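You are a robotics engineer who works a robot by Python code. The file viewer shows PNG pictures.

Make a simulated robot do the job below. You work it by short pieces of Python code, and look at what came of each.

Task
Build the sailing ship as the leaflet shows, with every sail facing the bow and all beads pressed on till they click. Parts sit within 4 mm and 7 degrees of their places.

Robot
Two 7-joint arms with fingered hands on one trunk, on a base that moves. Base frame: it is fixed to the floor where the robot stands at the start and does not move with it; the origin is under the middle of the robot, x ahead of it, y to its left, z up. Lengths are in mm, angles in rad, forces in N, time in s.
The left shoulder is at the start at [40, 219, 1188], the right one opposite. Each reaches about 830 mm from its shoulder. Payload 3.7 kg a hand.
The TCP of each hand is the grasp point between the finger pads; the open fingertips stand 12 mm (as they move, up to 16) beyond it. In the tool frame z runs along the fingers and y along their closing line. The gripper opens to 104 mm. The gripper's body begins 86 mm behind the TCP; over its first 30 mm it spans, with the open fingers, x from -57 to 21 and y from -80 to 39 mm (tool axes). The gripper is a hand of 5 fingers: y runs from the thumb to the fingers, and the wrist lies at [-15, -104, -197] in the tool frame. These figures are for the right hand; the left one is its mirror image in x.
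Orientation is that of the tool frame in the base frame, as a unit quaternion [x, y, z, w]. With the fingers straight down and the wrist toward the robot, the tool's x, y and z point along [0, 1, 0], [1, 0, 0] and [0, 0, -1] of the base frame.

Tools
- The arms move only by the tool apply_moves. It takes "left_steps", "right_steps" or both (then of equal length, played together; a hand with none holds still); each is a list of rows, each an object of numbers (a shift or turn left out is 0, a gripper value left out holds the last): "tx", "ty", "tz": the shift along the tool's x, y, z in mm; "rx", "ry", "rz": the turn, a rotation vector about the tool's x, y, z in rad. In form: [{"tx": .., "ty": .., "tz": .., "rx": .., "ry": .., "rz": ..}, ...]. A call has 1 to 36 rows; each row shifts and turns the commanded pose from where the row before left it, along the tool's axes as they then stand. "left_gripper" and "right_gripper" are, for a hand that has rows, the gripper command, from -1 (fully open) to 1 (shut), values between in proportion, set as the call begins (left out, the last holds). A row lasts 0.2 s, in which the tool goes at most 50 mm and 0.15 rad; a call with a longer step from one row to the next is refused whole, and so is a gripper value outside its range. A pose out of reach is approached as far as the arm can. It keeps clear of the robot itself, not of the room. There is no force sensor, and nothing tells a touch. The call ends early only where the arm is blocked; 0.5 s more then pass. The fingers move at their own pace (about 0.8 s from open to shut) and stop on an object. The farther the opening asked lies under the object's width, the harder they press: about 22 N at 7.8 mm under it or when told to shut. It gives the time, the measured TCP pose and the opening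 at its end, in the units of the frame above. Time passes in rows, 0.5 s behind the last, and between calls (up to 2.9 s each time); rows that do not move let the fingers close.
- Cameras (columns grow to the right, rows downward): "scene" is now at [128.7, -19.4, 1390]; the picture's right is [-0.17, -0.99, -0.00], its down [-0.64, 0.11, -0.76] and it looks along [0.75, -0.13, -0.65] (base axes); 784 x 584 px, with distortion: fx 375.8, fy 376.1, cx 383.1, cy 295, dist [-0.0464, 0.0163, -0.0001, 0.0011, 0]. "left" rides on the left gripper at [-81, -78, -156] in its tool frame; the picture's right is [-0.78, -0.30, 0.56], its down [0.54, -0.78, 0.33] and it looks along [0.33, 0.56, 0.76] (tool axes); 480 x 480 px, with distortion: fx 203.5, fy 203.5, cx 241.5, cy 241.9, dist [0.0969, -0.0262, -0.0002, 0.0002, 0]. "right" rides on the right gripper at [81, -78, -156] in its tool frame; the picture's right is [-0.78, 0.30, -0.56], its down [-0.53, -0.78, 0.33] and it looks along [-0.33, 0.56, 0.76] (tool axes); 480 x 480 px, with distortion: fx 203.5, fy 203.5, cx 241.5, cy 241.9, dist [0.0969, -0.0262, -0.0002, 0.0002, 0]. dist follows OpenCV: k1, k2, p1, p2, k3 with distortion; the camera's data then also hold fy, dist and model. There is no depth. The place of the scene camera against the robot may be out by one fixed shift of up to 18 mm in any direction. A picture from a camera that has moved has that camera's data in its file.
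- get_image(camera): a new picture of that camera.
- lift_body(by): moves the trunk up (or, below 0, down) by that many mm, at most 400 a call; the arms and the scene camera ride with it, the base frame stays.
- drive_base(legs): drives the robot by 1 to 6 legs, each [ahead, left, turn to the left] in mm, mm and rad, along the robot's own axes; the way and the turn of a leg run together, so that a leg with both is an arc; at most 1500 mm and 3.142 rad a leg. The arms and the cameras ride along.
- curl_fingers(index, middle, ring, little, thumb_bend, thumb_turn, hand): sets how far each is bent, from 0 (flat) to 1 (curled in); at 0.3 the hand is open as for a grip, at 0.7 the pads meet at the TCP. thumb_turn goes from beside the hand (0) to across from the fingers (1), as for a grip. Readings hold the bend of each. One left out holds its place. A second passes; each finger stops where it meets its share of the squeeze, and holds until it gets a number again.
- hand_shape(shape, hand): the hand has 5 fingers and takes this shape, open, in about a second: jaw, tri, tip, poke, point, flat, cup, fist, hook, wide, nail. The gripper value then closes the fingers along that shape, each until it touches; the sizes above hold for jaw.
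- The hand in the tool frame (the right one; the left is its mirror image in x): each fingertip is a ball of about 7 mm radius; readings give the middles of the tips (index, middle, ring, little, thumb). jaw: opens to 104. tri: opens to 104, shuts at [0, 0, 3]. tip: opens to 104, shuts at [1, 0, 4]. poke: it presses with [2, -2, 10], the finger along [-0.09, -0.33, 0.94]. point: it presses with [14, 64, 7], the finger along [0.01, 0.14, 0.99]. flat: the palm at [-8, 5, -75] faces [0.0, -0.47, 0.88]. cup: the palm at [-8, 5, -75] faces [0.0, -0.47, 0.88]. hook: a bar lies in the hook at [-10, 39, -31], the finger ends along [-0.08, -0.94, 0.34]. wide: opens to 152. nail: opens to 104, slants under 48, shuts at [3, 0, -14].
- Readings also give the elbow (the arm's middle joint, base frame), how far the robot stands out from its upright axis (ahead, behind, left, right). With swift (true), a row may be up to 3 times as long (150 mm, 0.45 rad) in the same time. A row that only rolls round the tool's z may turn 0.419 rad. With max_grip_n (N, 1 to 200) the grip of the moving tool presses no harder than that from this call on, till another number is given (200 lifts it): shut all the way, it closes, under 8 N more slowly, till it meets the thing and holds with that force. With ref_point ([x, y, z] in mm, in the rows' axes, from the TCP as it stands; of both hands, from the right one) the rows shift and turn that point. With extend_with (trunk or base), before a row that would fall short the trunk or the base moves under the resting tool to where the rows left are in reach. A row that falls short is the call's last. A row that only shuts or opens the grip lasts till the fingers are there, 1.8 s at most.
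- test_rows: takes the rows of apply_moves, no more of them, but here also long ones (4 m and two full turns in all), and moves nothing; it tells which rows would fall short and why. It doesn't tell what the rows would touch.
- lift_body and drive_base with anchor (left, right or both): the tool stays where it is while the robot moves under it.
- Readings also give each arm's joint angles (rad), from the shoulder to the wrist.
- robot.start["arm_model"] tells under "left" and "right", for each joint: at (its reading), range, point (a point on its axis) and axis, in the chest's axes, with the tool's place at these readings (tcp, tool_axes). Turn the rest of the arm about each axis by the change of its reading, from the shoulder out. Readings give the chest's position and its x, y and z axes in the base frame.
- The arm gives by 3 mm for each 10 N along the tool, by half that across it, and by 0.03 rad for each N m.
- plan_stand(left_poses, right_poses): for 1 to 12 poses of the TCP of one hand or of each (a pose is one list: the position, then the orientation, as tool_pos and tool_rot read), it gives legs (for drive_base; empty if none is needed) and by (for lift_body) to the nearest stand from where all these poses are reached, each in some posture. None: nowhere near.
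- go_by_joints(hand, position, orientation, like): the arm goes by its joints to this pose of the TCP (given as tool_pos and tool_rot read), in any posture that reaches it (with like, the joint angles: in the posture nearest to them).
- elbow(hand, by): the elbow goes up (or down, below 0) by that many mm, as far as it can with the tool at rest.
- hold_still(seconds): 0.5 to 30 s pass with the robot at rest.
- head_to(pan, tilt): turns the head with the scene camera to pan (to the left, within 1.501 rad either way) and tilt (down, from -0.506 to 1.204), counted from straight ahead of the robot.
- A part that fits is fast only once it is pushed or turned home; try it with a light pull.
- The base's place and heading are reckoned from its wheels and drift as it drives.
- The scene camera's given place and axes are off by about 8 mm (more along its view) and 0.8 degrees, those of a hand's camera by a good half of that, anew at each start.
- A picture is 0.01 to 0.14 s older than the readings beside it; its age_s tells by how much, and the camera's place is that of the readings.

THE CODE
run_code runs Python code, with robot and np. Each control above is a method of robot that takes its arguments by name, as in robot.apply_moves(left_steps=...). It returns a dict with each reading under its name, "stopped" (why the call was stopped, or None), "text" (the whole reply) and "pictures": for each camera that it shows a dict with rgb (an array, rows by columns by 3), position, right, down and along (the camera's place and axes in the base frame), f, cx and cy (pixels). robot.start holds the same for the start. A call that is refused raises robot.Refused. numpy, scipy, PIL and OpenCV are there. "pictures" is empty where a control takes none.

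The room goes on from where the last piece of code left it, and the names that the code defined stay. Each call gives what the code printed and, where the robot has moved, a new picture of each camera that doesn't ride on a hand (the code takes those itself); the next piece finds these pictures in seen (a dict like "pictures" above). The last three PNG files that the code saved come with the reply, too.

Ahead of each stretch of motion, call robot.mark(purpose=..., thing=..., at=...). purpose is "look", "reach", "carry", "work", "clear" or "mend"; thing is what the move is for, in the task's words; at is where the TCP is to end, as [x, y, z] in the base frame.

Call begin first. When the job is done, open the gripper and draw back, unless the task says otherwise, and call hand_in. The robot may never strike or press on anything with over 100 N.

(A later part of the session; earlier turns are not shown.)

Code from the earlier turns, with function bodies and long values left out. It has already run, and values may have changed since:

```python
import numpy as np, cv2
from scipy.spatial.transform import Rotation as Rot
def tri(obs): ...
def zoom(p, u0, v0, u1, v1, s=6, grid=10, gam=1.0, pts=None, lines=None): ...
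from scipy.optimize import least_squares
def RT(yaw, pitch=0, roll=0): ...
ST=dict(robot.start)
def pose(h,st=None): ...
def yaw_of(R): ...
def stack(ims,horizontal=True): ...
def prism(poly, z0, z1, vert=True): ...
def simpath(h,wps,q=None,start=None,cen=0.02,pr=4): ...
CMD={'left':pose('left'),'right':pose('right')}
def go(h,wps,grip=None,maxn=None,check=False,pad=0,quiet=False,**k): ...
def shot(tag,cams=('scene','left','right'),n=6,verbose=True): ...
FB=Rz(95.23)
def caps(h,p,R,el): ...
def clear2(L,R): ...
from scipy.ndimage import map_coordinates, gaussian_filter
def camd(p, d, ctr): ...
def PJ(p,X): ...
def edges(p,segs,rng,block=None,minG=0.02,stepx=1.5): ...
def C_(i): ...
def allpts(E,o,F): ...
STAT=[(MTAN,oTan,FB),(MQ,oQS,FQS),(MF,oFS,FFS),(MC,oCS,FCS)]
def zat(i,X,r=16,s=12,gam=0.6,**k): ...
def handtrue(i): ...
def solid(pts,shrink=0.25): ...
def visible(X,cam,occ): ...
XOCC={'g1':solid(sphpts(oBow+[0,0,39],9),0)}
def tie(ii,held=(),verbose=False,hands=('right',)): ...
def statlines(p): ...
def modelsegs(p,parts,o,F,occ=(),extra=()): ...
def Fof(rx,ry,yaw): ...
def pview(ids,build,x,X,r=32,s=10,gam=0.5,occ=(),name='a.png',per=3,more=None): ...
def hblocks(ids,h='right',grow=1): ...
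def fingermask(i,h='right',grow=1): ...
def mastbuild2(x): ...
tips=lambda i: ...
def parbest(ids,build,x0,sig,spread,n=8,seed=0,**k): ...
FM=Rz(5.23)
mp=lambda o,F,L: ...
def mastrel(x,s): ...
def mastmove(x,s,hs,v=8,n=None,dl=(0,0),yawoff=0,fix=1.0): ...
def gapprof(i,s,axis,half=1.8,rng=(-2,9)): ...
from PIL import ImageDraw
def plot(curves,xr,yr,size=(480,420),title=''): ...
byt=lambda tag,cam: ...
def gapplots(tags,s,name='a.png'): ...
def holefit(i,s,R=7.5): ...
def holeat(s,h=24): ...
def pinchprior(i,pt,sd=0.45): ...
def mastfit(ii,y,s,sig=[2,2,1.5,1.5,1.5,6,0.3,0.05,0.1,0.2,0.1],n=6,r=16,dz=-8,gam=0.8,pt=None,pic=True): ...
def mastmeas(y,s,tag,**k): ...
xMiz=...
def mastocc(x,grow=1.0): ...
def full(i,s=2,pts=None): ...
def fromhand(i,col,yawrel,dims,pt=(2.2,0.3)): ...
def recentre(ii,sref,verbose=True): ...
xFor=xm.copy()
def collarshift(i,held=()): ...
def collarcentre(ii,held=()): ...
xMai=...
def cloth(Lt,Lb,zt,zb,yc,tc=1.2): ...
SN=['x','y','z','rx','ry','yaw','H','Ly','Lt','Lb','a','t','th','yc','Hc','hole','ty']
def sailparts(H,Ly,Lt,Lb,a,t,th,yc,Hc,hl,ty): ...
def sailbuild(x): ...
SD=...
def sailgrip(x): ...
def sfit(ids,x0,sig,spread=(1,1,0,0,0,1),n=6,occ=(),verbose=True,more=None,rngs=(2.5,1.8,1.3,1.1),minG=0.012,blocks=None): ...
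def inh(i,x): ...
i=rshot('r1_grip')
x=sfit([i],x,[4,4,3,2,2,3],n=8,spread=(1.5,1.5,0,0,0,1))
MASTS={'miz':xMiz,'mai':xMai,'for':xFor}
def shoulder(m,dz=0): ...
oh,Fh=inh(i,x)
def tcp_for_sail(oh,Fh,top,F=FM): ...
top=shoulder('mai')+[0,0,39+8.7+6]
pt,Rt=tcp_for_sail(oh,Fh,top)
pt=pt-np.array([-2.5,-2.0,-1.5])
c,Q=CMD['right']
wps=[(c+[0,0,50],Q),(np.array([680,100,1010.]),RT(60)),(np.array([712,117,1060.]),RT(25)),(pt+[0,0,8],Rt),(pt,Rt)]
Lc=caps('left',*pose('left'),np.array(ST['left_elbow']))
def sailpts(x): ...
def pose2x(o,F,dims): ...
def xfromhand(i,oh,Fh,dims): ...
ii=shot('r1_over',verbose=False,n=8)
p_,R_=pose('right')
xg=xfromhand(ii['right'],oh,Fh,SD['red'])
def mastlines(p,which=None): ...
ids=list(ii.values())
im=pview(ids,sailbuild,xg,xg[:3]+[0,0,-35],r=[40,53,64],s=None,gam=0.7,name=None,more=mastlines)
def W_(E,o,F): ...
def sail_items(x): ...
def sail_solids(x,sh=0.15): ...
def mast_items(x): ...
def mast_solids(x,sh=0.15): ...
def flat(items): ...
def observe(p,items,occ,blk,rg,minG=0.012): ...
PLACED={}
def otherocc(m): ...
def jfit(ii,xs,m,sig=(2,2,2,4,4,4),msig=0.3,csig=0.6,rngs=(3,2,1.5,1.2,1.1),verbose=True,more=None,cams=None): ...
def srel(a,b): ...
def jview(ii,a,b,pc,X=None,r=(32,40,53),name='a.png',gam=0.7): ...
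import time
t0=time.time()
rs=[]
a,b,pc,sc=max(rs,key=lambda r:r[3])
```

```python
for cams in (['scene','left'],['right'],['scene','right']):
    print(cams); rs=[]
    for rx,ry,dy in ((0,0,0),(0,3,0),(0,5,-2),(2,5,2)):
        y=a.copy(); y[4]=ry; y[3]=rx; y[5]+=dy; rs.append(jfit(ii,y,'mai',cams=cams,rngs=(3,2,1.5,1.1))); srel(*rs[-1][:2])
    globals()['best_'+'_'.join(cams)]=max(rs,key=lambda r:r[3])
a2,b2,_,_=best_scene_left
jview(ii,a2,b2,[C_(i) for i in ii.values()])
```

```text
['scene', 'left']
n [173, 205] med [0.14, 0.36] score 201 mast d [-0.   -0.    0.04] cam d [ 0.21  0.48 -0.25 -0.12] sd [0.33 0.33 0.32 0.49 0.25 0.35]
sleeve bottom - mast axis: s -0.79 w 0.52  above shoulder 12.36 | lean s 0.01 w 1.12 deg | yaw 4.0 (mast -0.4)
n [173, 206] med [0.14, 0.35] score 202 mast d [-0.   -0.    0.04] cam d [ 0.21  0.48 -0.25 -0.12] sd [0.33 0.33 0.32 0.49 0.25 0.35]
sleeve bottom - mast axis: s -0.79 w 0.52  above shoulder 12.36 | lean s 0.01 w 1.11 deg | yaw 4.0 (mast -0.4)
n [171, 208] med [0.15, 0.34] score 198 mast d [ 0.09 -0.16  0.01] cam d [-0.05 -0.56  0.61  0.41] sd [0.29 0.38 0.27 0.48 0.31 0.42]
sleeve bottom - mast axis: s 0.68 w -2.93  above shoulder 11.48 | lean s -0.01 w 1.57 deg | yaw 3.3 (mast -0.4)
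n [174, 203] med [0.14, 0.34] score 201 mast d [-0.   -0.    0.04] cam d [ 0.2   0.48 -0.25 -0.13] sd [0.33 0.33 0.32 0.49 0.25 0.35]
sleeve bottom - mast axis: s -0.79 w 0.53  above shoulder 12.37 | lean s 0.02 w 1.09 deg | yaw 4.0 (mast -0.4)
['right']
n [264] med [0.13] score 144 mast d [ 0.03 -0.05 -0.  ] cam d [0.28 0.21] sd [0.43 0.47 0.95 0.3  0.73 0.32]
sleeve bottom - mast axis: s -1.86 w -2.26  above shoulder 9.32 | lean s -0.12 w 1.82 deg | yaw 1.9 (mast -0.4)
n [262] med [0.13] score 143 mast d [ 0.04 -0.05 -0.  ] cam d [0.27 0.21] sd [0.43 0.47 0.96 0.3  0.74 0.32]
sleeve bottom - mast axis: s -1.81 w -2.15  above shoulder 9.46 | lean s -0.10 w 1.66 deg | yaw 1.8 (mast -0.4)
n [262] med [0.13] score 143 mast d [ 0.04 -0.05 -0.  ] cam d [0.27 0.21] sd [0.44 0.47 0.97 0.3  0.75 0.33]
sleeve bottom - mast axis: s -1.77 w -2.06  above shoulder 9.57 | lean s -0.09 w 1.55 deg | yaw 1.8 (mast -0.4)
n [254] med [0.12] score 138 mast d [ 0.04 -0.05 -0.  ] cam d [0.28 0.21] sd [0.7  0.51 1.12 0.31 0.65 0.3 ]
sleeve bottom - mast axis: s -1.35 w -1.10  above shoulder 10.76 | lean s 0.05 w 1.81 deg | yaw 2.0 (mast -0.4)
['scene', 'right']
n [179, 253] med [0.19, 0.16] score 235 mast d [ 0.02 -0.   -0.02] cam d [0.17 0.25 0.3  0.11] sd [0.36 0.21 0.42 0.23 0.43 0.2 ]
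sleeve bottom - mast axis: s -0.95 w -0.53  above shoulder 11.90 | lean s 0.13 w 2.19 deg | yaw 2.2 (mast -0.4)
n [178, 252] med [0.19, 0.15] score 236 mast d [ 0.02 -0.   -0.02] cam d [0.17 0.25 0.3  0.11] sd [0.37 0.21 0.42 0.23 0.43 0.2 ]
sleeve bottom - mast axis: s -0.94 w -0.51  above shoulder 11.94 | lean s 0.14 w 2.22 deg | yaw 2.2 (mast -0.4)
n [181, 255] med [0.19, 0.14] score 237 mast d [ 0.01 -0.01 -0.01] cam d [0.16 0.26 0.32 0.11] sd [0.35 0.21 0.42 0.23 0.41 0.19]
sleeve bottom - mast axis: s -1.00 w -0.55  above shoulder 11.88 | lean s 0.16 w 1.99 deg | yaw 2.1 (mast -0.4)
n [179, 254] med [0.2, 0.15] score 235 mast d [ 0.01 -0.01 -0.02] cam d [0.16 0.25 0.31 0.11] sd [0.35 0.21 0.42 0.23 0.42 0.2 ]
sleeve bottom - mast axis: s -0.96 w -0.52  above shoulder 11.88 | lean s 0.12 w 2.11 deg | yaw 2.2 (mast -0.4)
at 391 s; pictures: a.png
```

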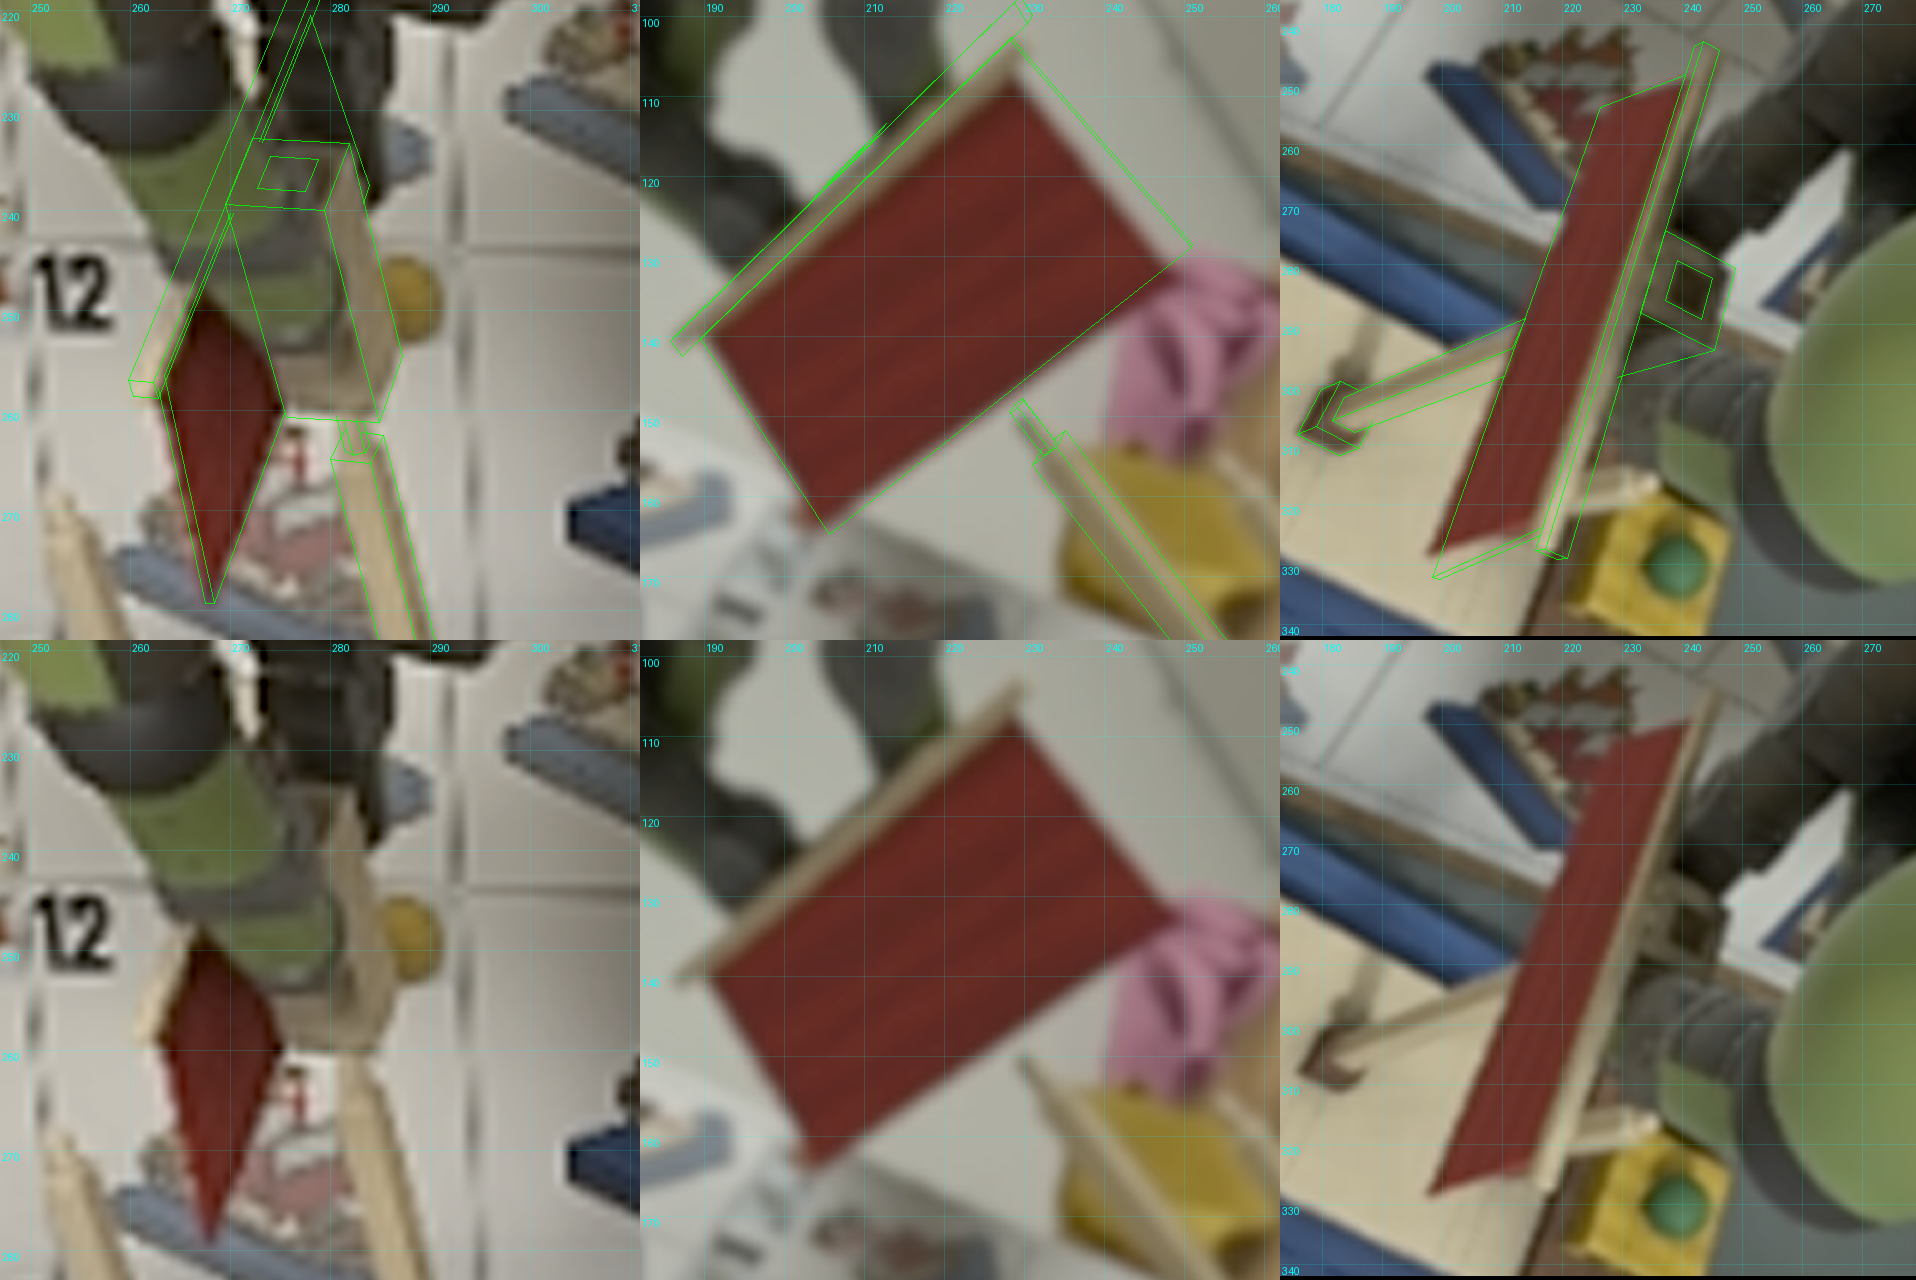

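```python
pl,pr_,psn=C_(ii['left']),C_(ii['right']),C_(ii['scene'])
def corners(x,Lt=72,Lb=84,zt=-2.8,zb=-39,y=8.2): 
    return np.array(x[:3])+np.array([[Lt/2,y,zt],[-Lt/2,y,zt],[-Lb/2,y,zb],[Lb/2,y,zb]])@Fof(*x[3:6]).T
ul=np.array([[190.5,139.3],[228.3,107],[249,132.5],[203.5,164.5]]); ur=np.array([[241,249.5],[213.5,324.5],[197.5,328],[227,252.3]])
print(np.round(PJ(pl,corners(a)),1).tolist(),np.round(PJ(pr_,corners(a)),1).tolist())
for k in range(4): 
    X=tri([(pl,ul[k]),(pr_,ur[k])]); print(X)
r=least_squares(lambda z:(PJ(pl,corners(z))-ul).ravel(),a[:6]); print('left only',np.round(r.x,2),np.round(r.fun,2))
r=least_squares(lambda z:(PJ(pr_,corners(z))-ur).ravel(),a[:6]); print('right only',np.round(r.x,2),np.round(r.fun,2))
r=least_squares(lambda z:np.r_[(PJ(pl,corners(z))-ul).ravel(),(PJ(pr_,corners(z))-ur).ravel()],a[:6]); print('both',np.round(r.x,2),np.round(r.fun,2))
print(pl['position'],pr_['position'],psn['position'])
p=pl; zoom(p,130,60,370,300,s=6,gam=0.7,lines=statlines(p)+mastlines(p)).save('a.png')
```

```text
[[189.8, 141.0], [227.4, 105.1], [250.0, 130.9], [205.8, 165.1]] [[243.9, 247.7], [218.1, 320.3], [197.5, 329.7], [228.1, 253.9]]
(array([ 782.47653426,  146.70289865, 1043.03236013]), [array([-0.,  0.]), array([0. , 0.1])])
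(array([ 713.16303335,  137.98486942, 1039.11997667]), [array([ 1., -1.]), array([ 0. , -2.2])])
(array([ 711.91505782,  135.64625675, 1004.17163578]), [array([ 0.2, -0.2]), array([ 0. , -0.4])])
(array([ 792.91477794,  148.1384826 , 1009.04959096]), [array([ 0.3, -0.1]), array([-0. , -0.4])])
left only [ 761.56  118.1  1042.52    5.17   -2.68   10.37] [-0.33  0.22  0.42 -0.27 -0.46  0.2   0.38 -0.13]
right only [ 7.50780e+02  1.31310e+02  1.03744e+03 -5.50000e-01 -8.37000e+00
  1.00600e+01] [-0.29  0.13  0.2  -0.07 -0.2   0.09  0.3  -0.16]
both [ 749.79  133.99 1044.35   -1.4    -4.81    8.17] [-1.6   0.22  1.69 -0.69  2.31  0.66  0.63 -0.09  0.98 -2.02  0.83 -1.62
 -1.36  1.6   0.58 -0.  ]
[ 569.66331891  385.30321488 1051.27190534] [ 667.93884444  201.91970134 1195.95974668] [ 410.69251067  -88.67594979 1370.72296163]
at 391 s; pictures: a.png
```

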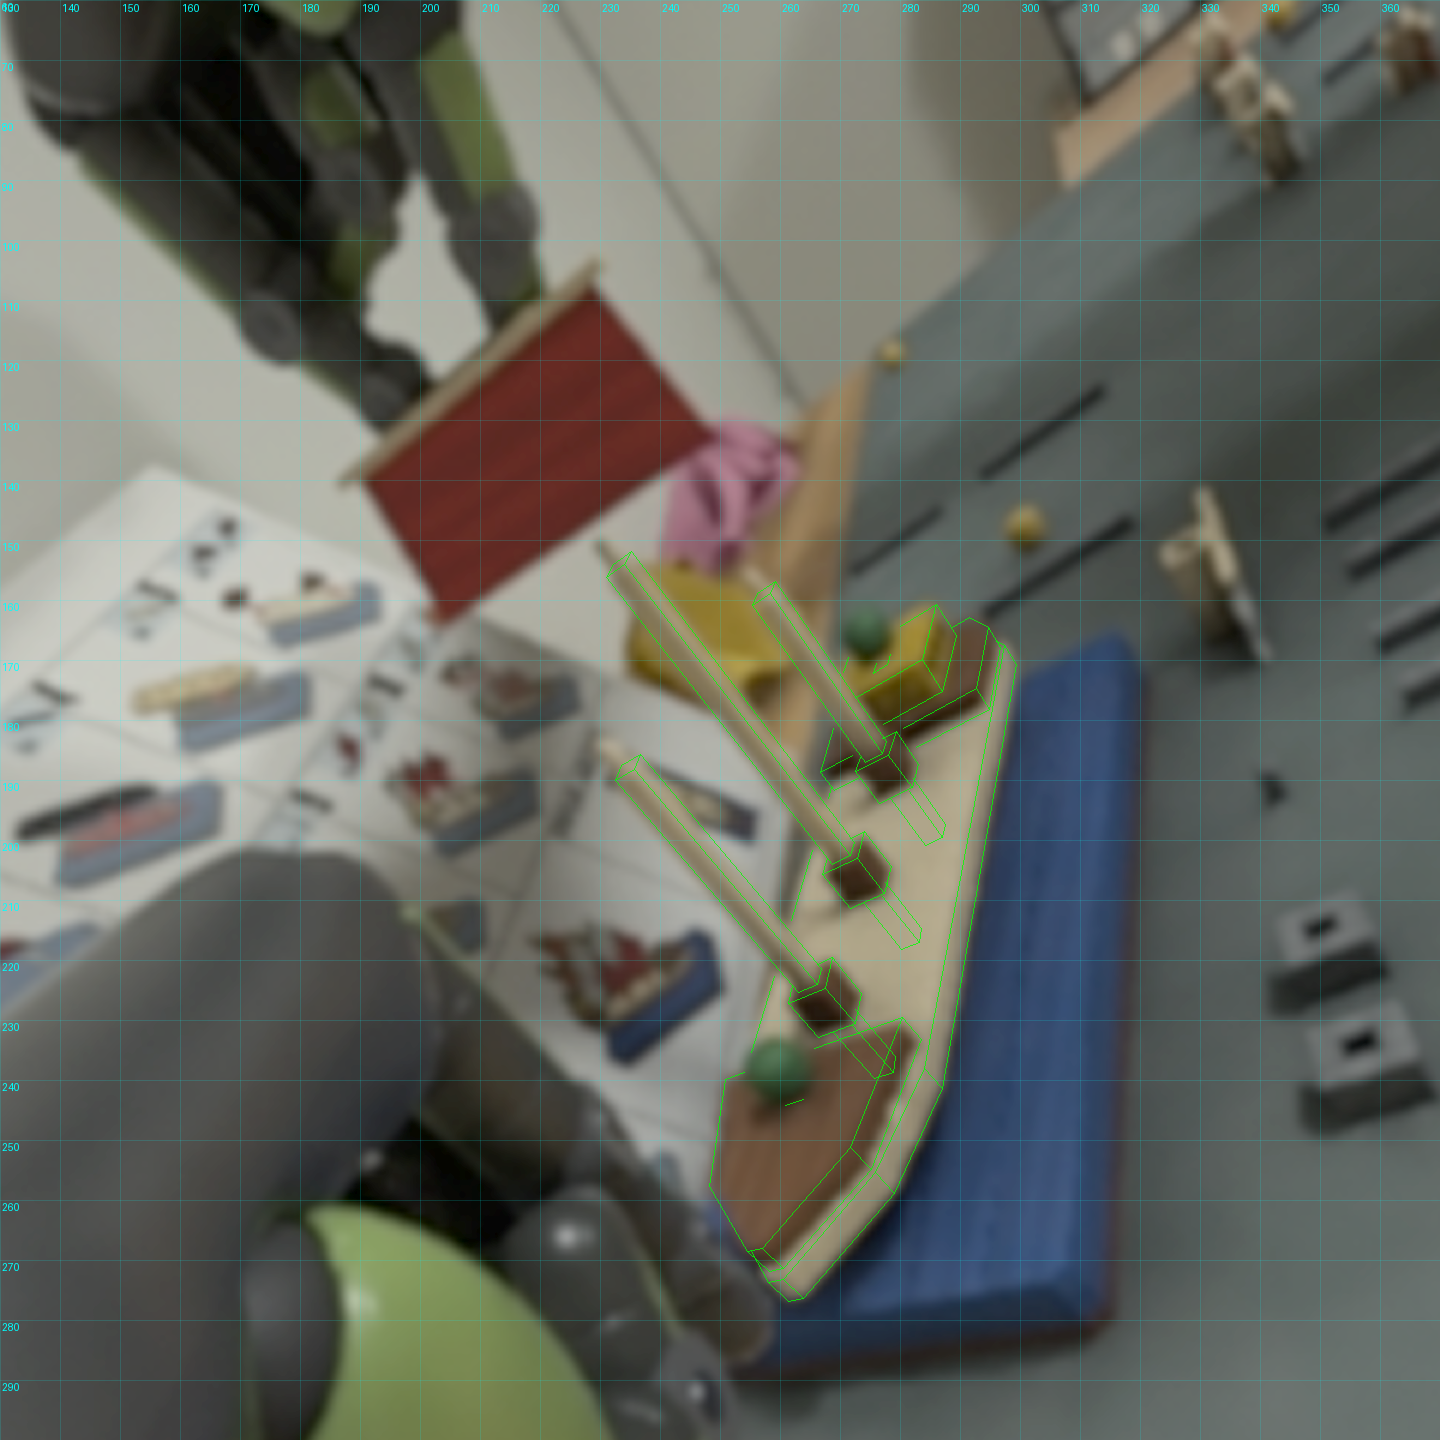

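```python
def dbg(ii,a,b,pc,m,rg=1.5,r=(32,40,53)):
    it=sail_items(a)+mast_items(b); occ=otherocc(m)+sail_solids(a)+mast_solids(b); blks=hblocks(list(ii.values()),grow=0); ims=[]
    X=a[:3]+[0,0,-a[6]*0.7]
    for p,blk,rr in zip(pc,blks,r):
        o=observe(p,it,occ,blk,rg); uv=PJ(p,X[None])[0]; u0,v0=int(uv[0]-rr),int(uv[1]-rr); s=int(round(320/rr))
        im=zoom(p,u0,v0,u0+2*rr,v0+2*rr,s=s,gam=0.7); d=ImageDraw.Draw(im); A,B=flat(it)
        K,T,U,N,Wt=o; P=PJ(p,A[K]+T[:,None]*(B[K]-A[K]))
        for q,u,w in zip(P,U,Wt):
            q=(q-[u0,v0]+0.5)*s; u=(u-[u0,v0]+0.5)*s; d.line([*q,*u],fill=(0,255,0)); d.ellipse([u[0]-3*w,u[1]-3*w,u[0]+3*w,u[1]+3*w],fill=(0,255,255))
        ims.append(im)
    stack(ims).save('b.png')
from PIL import ImageDraw
y=a.copy(); y[:6]=[750.3,133.5,1044.3,-0.2,-3.3,7.8]
dbg(ii,y,MASTS['mai'],[C_(i) for i in ii.values()],'mai')
r=jfit(ii,y,'mai',rngs=(1.5,1.2,1.1)); srel(*r[:2]); print(np.round(r[0][:6],2)); jview(ii,*r[:3])
```

```text
n [177, 203, 256] med [0.16, 0.26, 0.16] score 332 mast d [ 0.03 -0.05 -0.02] cam d [0.22 0.48 0.09 0.18 0.3  0.15] sd [0.28 0.2  0.27 0.22 0.29 0.17]
sleeve bottom - mast axis: s -0.79 w -0.30  above shoulder 12.31 | lean s 0.13 w 3.36 deg | yaw 2.7 (mast -0.4)
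[ 7.50180e+02  1.32260e+02  1.04509e+03 -2.80000e-01 -3.18000e+00
  7.91000e+00]
at 391 s; pictures: b.png, a.png
```

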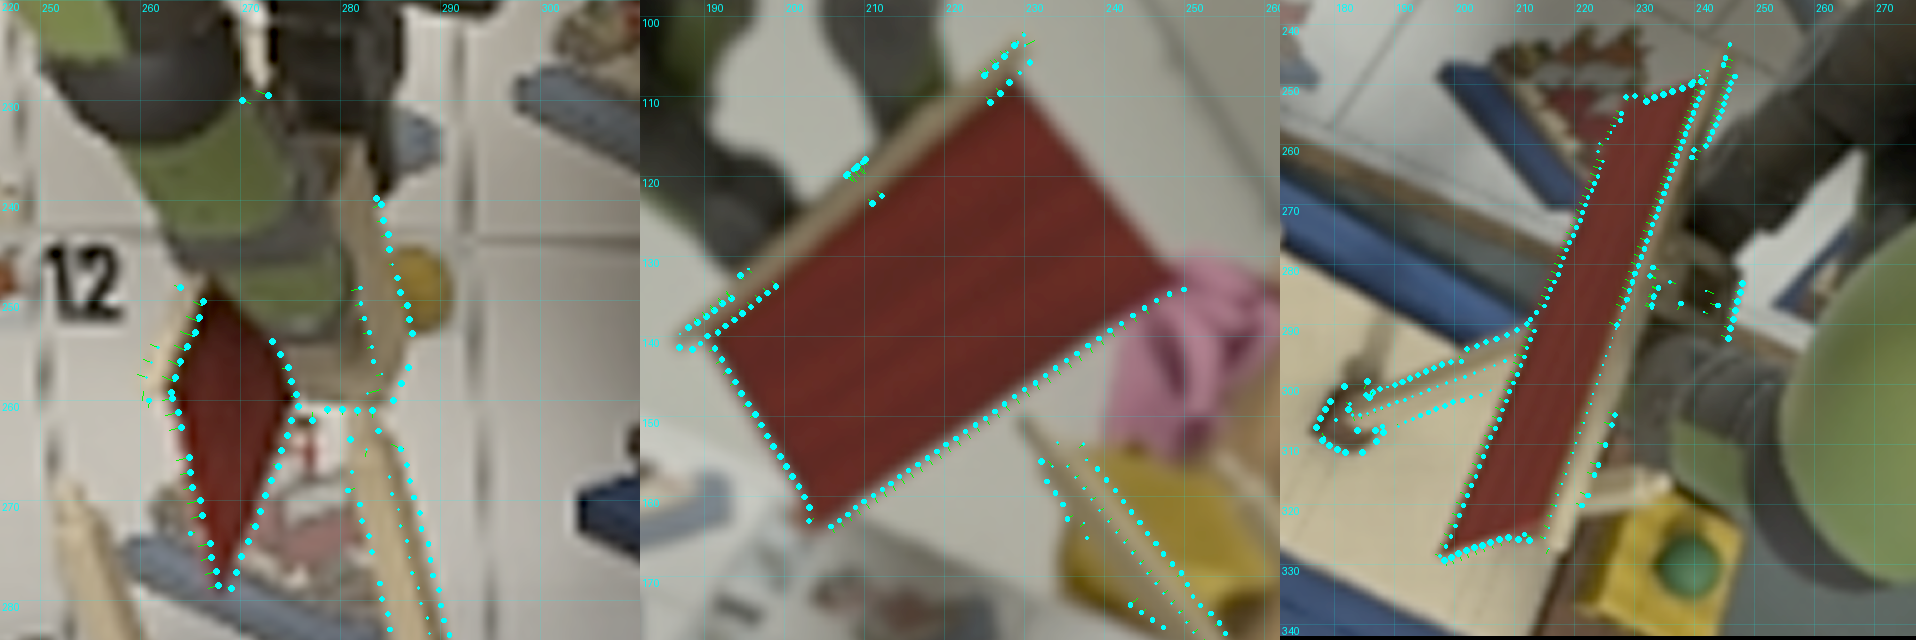

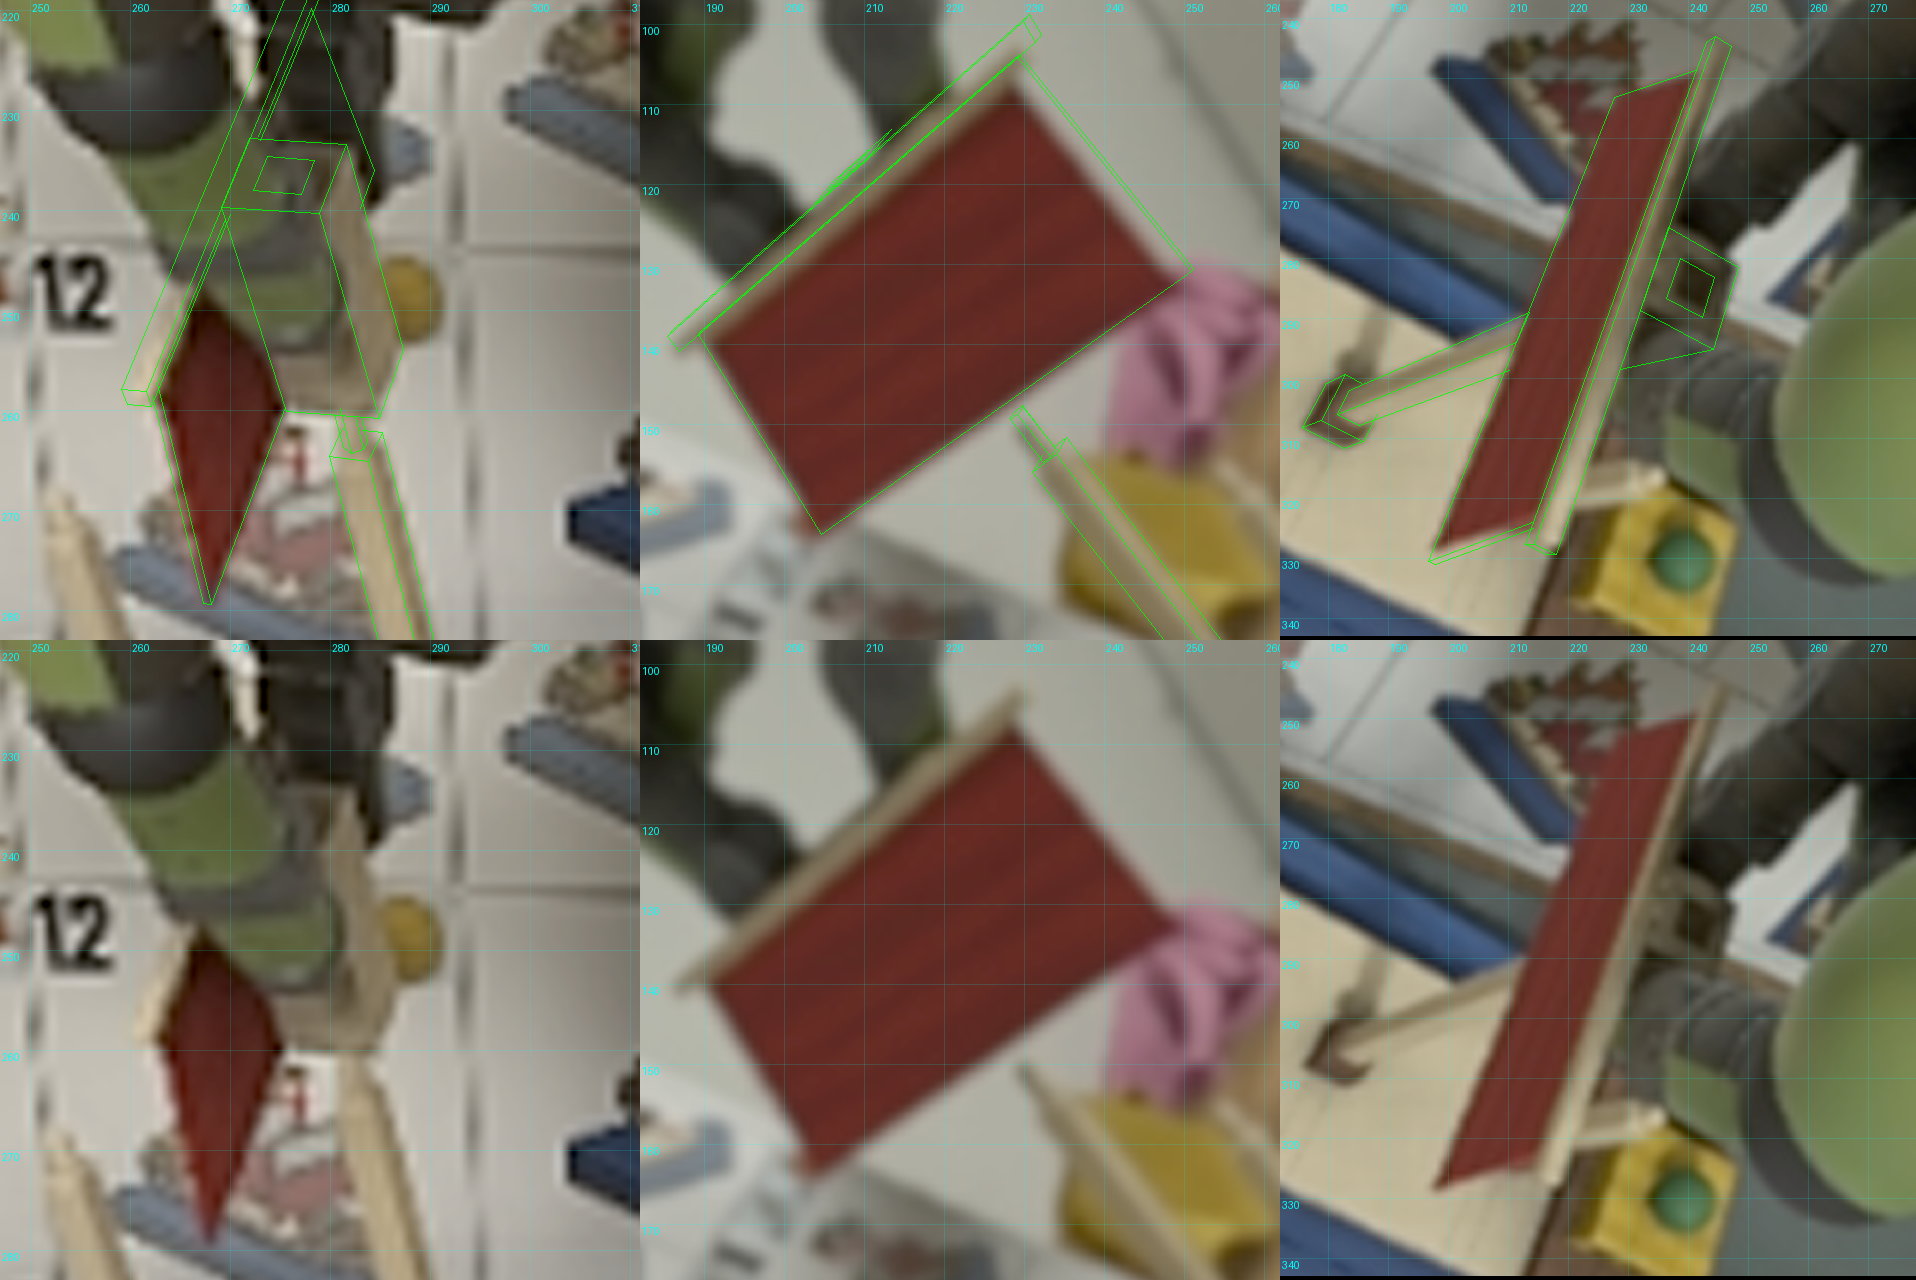

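```python
from scipy.special import erf as serf
def edgeprofile(p,A,B,ch=1,half=6):
    A=np.array(A,float);B=np.array(B,float); t=(B-A)/np.linalg.norm(B-A); n=np.array([-t[1],t[0]]); H,W=p['rgb'].shape[:2]
    vv,uu=np.mgrid[:H,:W]; d=(uu-A[0])*n[0]+(vv-A[1])*n[1]; l=(uu-A[0])*t[0]+(vv-A[1])*t[1]
    m=(np.abs(d)<half)&(l>0)&(l<np.linalg.norm(B-A)); return d[m],l[m],np.asarray(p['rgb'],float)[m][:,ch]/255
def fitprof(p,A,B,half=6):
    for ch in (0,1):
        d,l,v=edgeprofile(p,A,B,ch,half); out=[]
        for g in (1,1.5,2.2,3):
            f=lambda z:np.abs(z[0]+(z[1]-z[0])*0.5*(1+serf((d-z[2]-z[4]*(l-l.mean()))/z[3]/1.414)))**(1/g)-v
            r=least_squares(f,[v[d<-3].mean()**g,v[d>3].mean()**g,0,1,0]); out.append('g%.1f rms %.2f c %.2f sig %.2f'%(g,255*np.sqrt(np.mean(r.fun**2)),r.x[2],abs(r.x[3])))
        print(ch,' | '.join(out))
print('left'); fitprof(pl,[232,112],[245,128],4.5); fitprof(pl,[210,159],[226,148],4.5); fitprof(pl,[192,143],[200,158],4.5)
print('right'); fitprof(pr_,[207,304],[200,321],4)
print('scene'); fitprof(C_(ii['scene']),[263.5,260],[264.7,266],3.5)
```

```text
left
0 g1.0 rms 2.56 c -0.43 sig 0.75 | g1.5 rms 2.55 c -0.51 sig 0.74 | g2.2 rms 2.54 c -0.62 sig 0.73 | g3.0 rms 2.53 c -0.73 sig 0.72
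1 g1.0 rms 1.58 c -0.46 sig 0.96 | g1.5 rms 1.53 c -0.69 sig 0.91 | g2.2 rms 1.50 c -0.94 sig 0.85 | g3.0 rms 1.50 c -1.16 sig 0.79
0 g1.0 rms 2.04 c 1.14 sig 0.81 | g1.5 rms 2.01 c 1.24 sig 0.81 | g2.2 rms 1.97 c 1.37 sig 0.79 | g3.0 rms 1.94 c 1.51 sig 0.78
1 g1.0 rms 1.33 c 1.04 sig 0.97 | g1.5 rms 1.28 c 1.27 sig 0.92 | g2.2 rms 1.28 c 1.53 sig 0.85 | g3.0 rms 1.31 c 1.75 sig 0.79
0 g1.0 rms 4.75 c 0.04 sig 0.88 | g1.5 rms 4.72 c 0.16 sig 0.87 | g2.2 rms 4.67 c 0.31 sig 0.85 | g3.0 rms 4.63 c 0.47 sig 0.83
1 g1.0 rms 4.47 c -0.09 sig 1.04 | g1.5 rms 4.43 c 0.17 sig 0.98 | g2.2 rms 4.42 c 0.45 sig 0.91 | g3.0 rms 4.42 c 0.68 sig 0.84
right
0 g1.0 rms 3.62 c -0.22 sig 0.56 | g1.5 rms 3.61 c -0.16 sig 0.55 | g2.2 rms 3.60 c -0.07 sig 0.54 | g3.0 rms 3.59 c 0.03 sig 0.53
1 g1.0 rms 2.77 c -0.31 sig 0.69 | g1.5 rms 2.74 c -0.15 sig 0.66 | g2.2 rms 2.73 c 0.02 sig 0.62 | g3.0 rms 2.73 c 0.18 sig 0.58
scene
0 g1.0 rms 7.58 c 0.34 sig 0.46 | g1.5 rms 7.62 c 0.41 sig 0.45 | g2.2 rms 7.66 c 0.50 sig 0.44 | g3.0 rms 7.69 c 0.59 sig 0.43
1 g1.0 rms 5.92 c 0.42 sig 0.49 | g1.5 rms 5.92 c 0.54 sig 0.46 | g2.2 rms 5.90 c 0.68 sig 0.43 | g3.0 rms 5.85 c 0.79 sig 0.39
at 391 s; pictures: none, as the robot has not moved
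```

```python
_IM2={}
def IMG2(p,g=1.3):
    k=id(p['rgb'])
    if k not in _IM2: _IM2[k]=(p['rgb'],gaussian_filter((np.clip(np.asarray(p['rgb'],float),0,None)/255)**g,(0.4,0.4,0)))
    return _IM2[k][1]
def edges2(p,A,B,rng,block=None,minG=0.02,stepx=1.5):
    im=IMG2(p); H,W=im.shape[:2]; Z=np.zeros((0,3)),np.zeros((0,2)),np.zeros((0,2)),np.zeros(0)
    uv=PJ(p,np.array([A,B])); L=np.linalg.norm(uv[1]-uv[0])
    if L<2.0 or L>900: return Z
    mg=min(1.6,L*0.35); n=max(1,int((L-2*mg)/stepx)); t=(mg+(np.arange(n)+0.5)/n*(L-2*mg))/L
    X=A+t[:,None]*(B-A); u=PJ(p,X); t=PJ(p,X+0.2*(B-A)/np.linalg.norm(B-A))-u; t/=np.linalg.norm(t,axis=1)[:,None]; nn=np.c_[-t[:,1],t[:,0]]
    ok=(u[:,0]>6)&(u[:,0]<W-7)&(u[:,1]>6)&(u[:,1]<H-7)
    if block is not None:
        ui=np.clip(np.round(u).astype(int),0,[W-1,H-1]); ok&=~block[ui[:,1],ui[:,0]]
    X,u,t,nn=X[ok],u[ok],t[ok],nn[ok]
    if len(X)==0: return Z
    s=np.arange(-rng-0.75,rng+0.76,0.25); pr=0
    for a in (-0.8,0,0.8):
        pts=u[:,None]+a*t[:,None]+s[None,:,None]*nn[:,None]
        pr=pr+np.stack([map_coordinates(im[...,c],[pts[...,1],pts[...,0]],order=1,mode='nearest') for c in range(3)],-1)/3
    g=np.linalg.norm(pr[:,6:]-pr[:,:-6],axis=-1); s2=s[3:-3]; lev=np.sqrt(0.5*(pr[:,6:]+pr[:,:-6]).mean(-1)+0.02)
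    gw=g/lev*np.exp(-0.5*(s2/(rng*0.9))**2); pk=np.zeros_like(g,bool); pk[:,1:-1]=(g[:,1:-1]>=g[:,:-2])&(g[:,1:-1]>=g[:,2:])
    k=np.argmax(gw*pk,1); r=np.arange(len(X)); good=pk[r,k]&(g[r,k]>minG); k=np.clip(k,1,len(s2)-2)
    a,b,c=g[r,k-1],g[r,k],g[r,k+1]; off=s2[k]+0.25*np.clip(0.5*(a-c)/np.minimum(a-2*b+c,-1e-9),-.5,.5)
    w=np.clip(b/lev[r,k]/0.25,0.25,1.0)
    return X[good],(u+off[:,None]*nn)[good],nn[good],w[good]
def observe(p,items,occ,blk,rg,minG=0.015):
    cam=np.array(p['position']); K=[];T=[];U=[];N=[];Wt=[]; j=-1
    for E,wi in items:
        for A,B,n1,n2 in E:
            j+=1; v=cam-(A+B)/2; v/=np.linalg.norm(v); a,b=n1@v,n2@v
            if a<=0 and b<=0: continue
            w0=wi if (a>0 and b>0) else 1.0
            if w0==0: continue
            X,u,nn,w=edges2(p,A,B,rg*(1.7 if wi==0 else 1),blk,minG=minG)
            if len(X)==0: continue
            ok=visible(X,cam,occ)
            if not ok.any(): continue
            K+=[j]*int(ok.sum()); T.append((X[ok]-A)@(B-A)/((B-A)@(B-A))); U.append(u[ok]); N.append(nn[ok]); Wt.append(w[ok]*w0/max(1,ok.sum()/14)**0.35)
    if not K: return None
    return np.array(K),np.concatenate(T),np.vstack(U),np.vstack(N),np.concatenate(Wt)
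def sail_items(x):
    P,E,o,F=sailbuild(x); cl=[e for e in P[2] if not (e[0][2]>-x[12]-0.01 and e[1][2]>-x[12]-0.01)]
    return [(W_(P[0],o,F),0.6),(W_(P[1],o,F),0.25),(W_(cl,o,F),0.0),(W_(E[0],o,F),0.7)]
def jfit(ii,xs,m,sig=(2,2,2,4,4,4),msig=0.3,csig=0.6,rngs=(2.2,1.6,1.2,1.1),verbose=True,more=None,cams=None,dsig=None):
    cams=cams or list(ii); ids=[ii[c] for c in cams]; ps=[C_(i) for i in ids]; blks=hblocks(ids,grow=0); xm0=np.array(MASTS[m]); dims=np.array(xs[6:]); oc=otherocc(m)
    fr=[k for k in range(11) if dsig is not None and dsig[k]>0]; nc=2*len(ids)
    z0=np.r_[xs[:6],0,0,0,np.zeros(nc+len(fr))]; S=np.r_[sig,msig,msig,0.4,[csig]*nc,[dsig[k] for k in fr]]
    def un(z):
        xm_=xm0.copy(); xm_[3:5]+=z[6:8]; xm_[6]+=z[8]; d=dims.copy(); d[fr]+=z[9+nc:]
        return np.r_[z[:6],d],xm_,[camd(p,np.r_[z[9+2*k]*np.array(p['right'])+z[10+2*k]*np.array(p['down']),0,0,0],None) for k,p in enumerate(ps)]
    cache={}
    def geo(a,b):
        key=(a[6:].tobytes(),b[6:].tobytes())
        if key not in cache: cache[key]=flat(sail_items(np.r_[np.zeros(6),a[6:]])),flat(mast_items(np.r_[np.zeros(6),b[6:]]))
        (A,B),(C,D)=cache[key]; F=Fof(*a[3:6]); G=Fof(*b[3:6]); return np.vstack([a[:3]+A@F.T,b[:3]+C@G.T]),np.vstack([a[:3]+B@F.T,b[:3]+D@G.T])
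    z=z0.copy()
    for n_,rg in enumerate(rngs):
        a,b,pc=un(z); it=sail_items(a)+mast_items(b); occ=oc+sail_solids(a)+mast_solids(b); cc=0.35 if rg<1.5 else 0.9
        ob=[observe(p,it,occ,blk,rg) for p,blk in zip(pc,blks)]
        def f(z,raw=False):
            a,b,pc=un(z); A,B=geo(a,b); out=[]
            for p,o in zip(pc,ob):
                if o is None: continue
                K,T,U,N,Wt=o; r=((PJ(p,A[K]+T[:,None]*(B[K]-A[K]))-U)*N).sum(1)
                out.append(r if raw else Wt*np.sign(r)*np.sqrt(np.log1p((r/cc)**2))*0.7*cc/0.35)
            if raw: return out
            out.append((z-z0)/S)
            if more: out.append(more(a))
            return np.concatenate(out)
        R=least_squares(f,z,max_nfev=10,x_scale=S); z=R.x
    raw=f(z,True); sc=sum((o[4]*np.exp(-0.5*(r/0.35)**2)).sum() for o,r in zip([o for o in ob if o is not None],raw))
    a,b,pc=un(z); sd=np.sqrt(np.diag(np.linalg.pinv(R.jac.T@R.jac)))
    if verbose:
        print('n',[len(r) for r in raw],'med',[round(float(np.median(np.abs(r))),2) for r in raw],'score %.0f'%sc,'mast d',np.round(z[6:9],2),'cam d',np.round(z[9:9+nc],2),'sd',np.round(sd[:6],2))
        if fr: print('dims',dict(zip(SN[6:],np.round(a[6:],2).tolist())))
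    return a,b,pc,sc
t0=time.time()
y=r[0].copy() if False else np.r_[750.2,132.3,1044.5,-0.3,-3.2,7.9,SD['red']]
r1=jfit(ii,y,'mai',dsig=[1.5,2,3,3,.3,.3,.5,.5,2,0,.3]); srel(*r1[:2]); print(time.time()-t0)
r2=jfit(ii,r1[0],'mai',dsig=[1.5,2,3,3,.3,.3,.5,.5,2,0,.3]); srel(*r2[:2]); jview(ii,*r2[:3]); dbg(ii,*r2[:3],'mai',rg=1.2)
```

```text
n [159, 219, 258] med [0.12, 0.14, 0.15] score 345 mast d [ 0.11  0.01 -0.04] cam d [ 0.14 -0.32  0.08 -0.59 -0.03  0.08] sd [0.27 0.28 0.29 0.49 0.22 0.2 ]
dims {'H': 38.27, 'Ly': 79.15, 'Lt': 70.1, 'Lb': 81.86, 'a': 13.28, 't': 3.07, 'th': 2.74, 'yc': 7.57, 'Hc': 38.03, 'hole': 6.5, 'ty': 8.17}
sleeve bottom - mast axis: s 0.01 w -1.43  above shoulder 12.13 | lean s -0.61 w 3.61 deg | yaw 2.6 (mast -0.4)
5.372223138809204
n [159, 219, 257] med [0.11, 0.13, 0.16] score 345 mast d [ 0.11  0.02 -0.04] cam d [ 0.14 -0.33  0.07 -0.59 -0.05  0.08] sd [0.27 0.28 0.29 0.49 0.22 0.21]
dims {'H': 38.21, 'Ly': 78.84, 'Lt': 70.05, 'Lb': 81.74, 'a': 13.3, 't': 3.0, 'th': 2.74, 'yc': 7.58, 'Hc': 37.99, 'hole': 6.5, 'ty': 8.16}
sleeve bottom - mast axis: s 0.04 w -1.41  above shoulder 12.18 | lean s -0.65 w 3.62 deg | yaw 2.7 (mast -0.4)
at 391 s; pictures: a.png, b.png
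```

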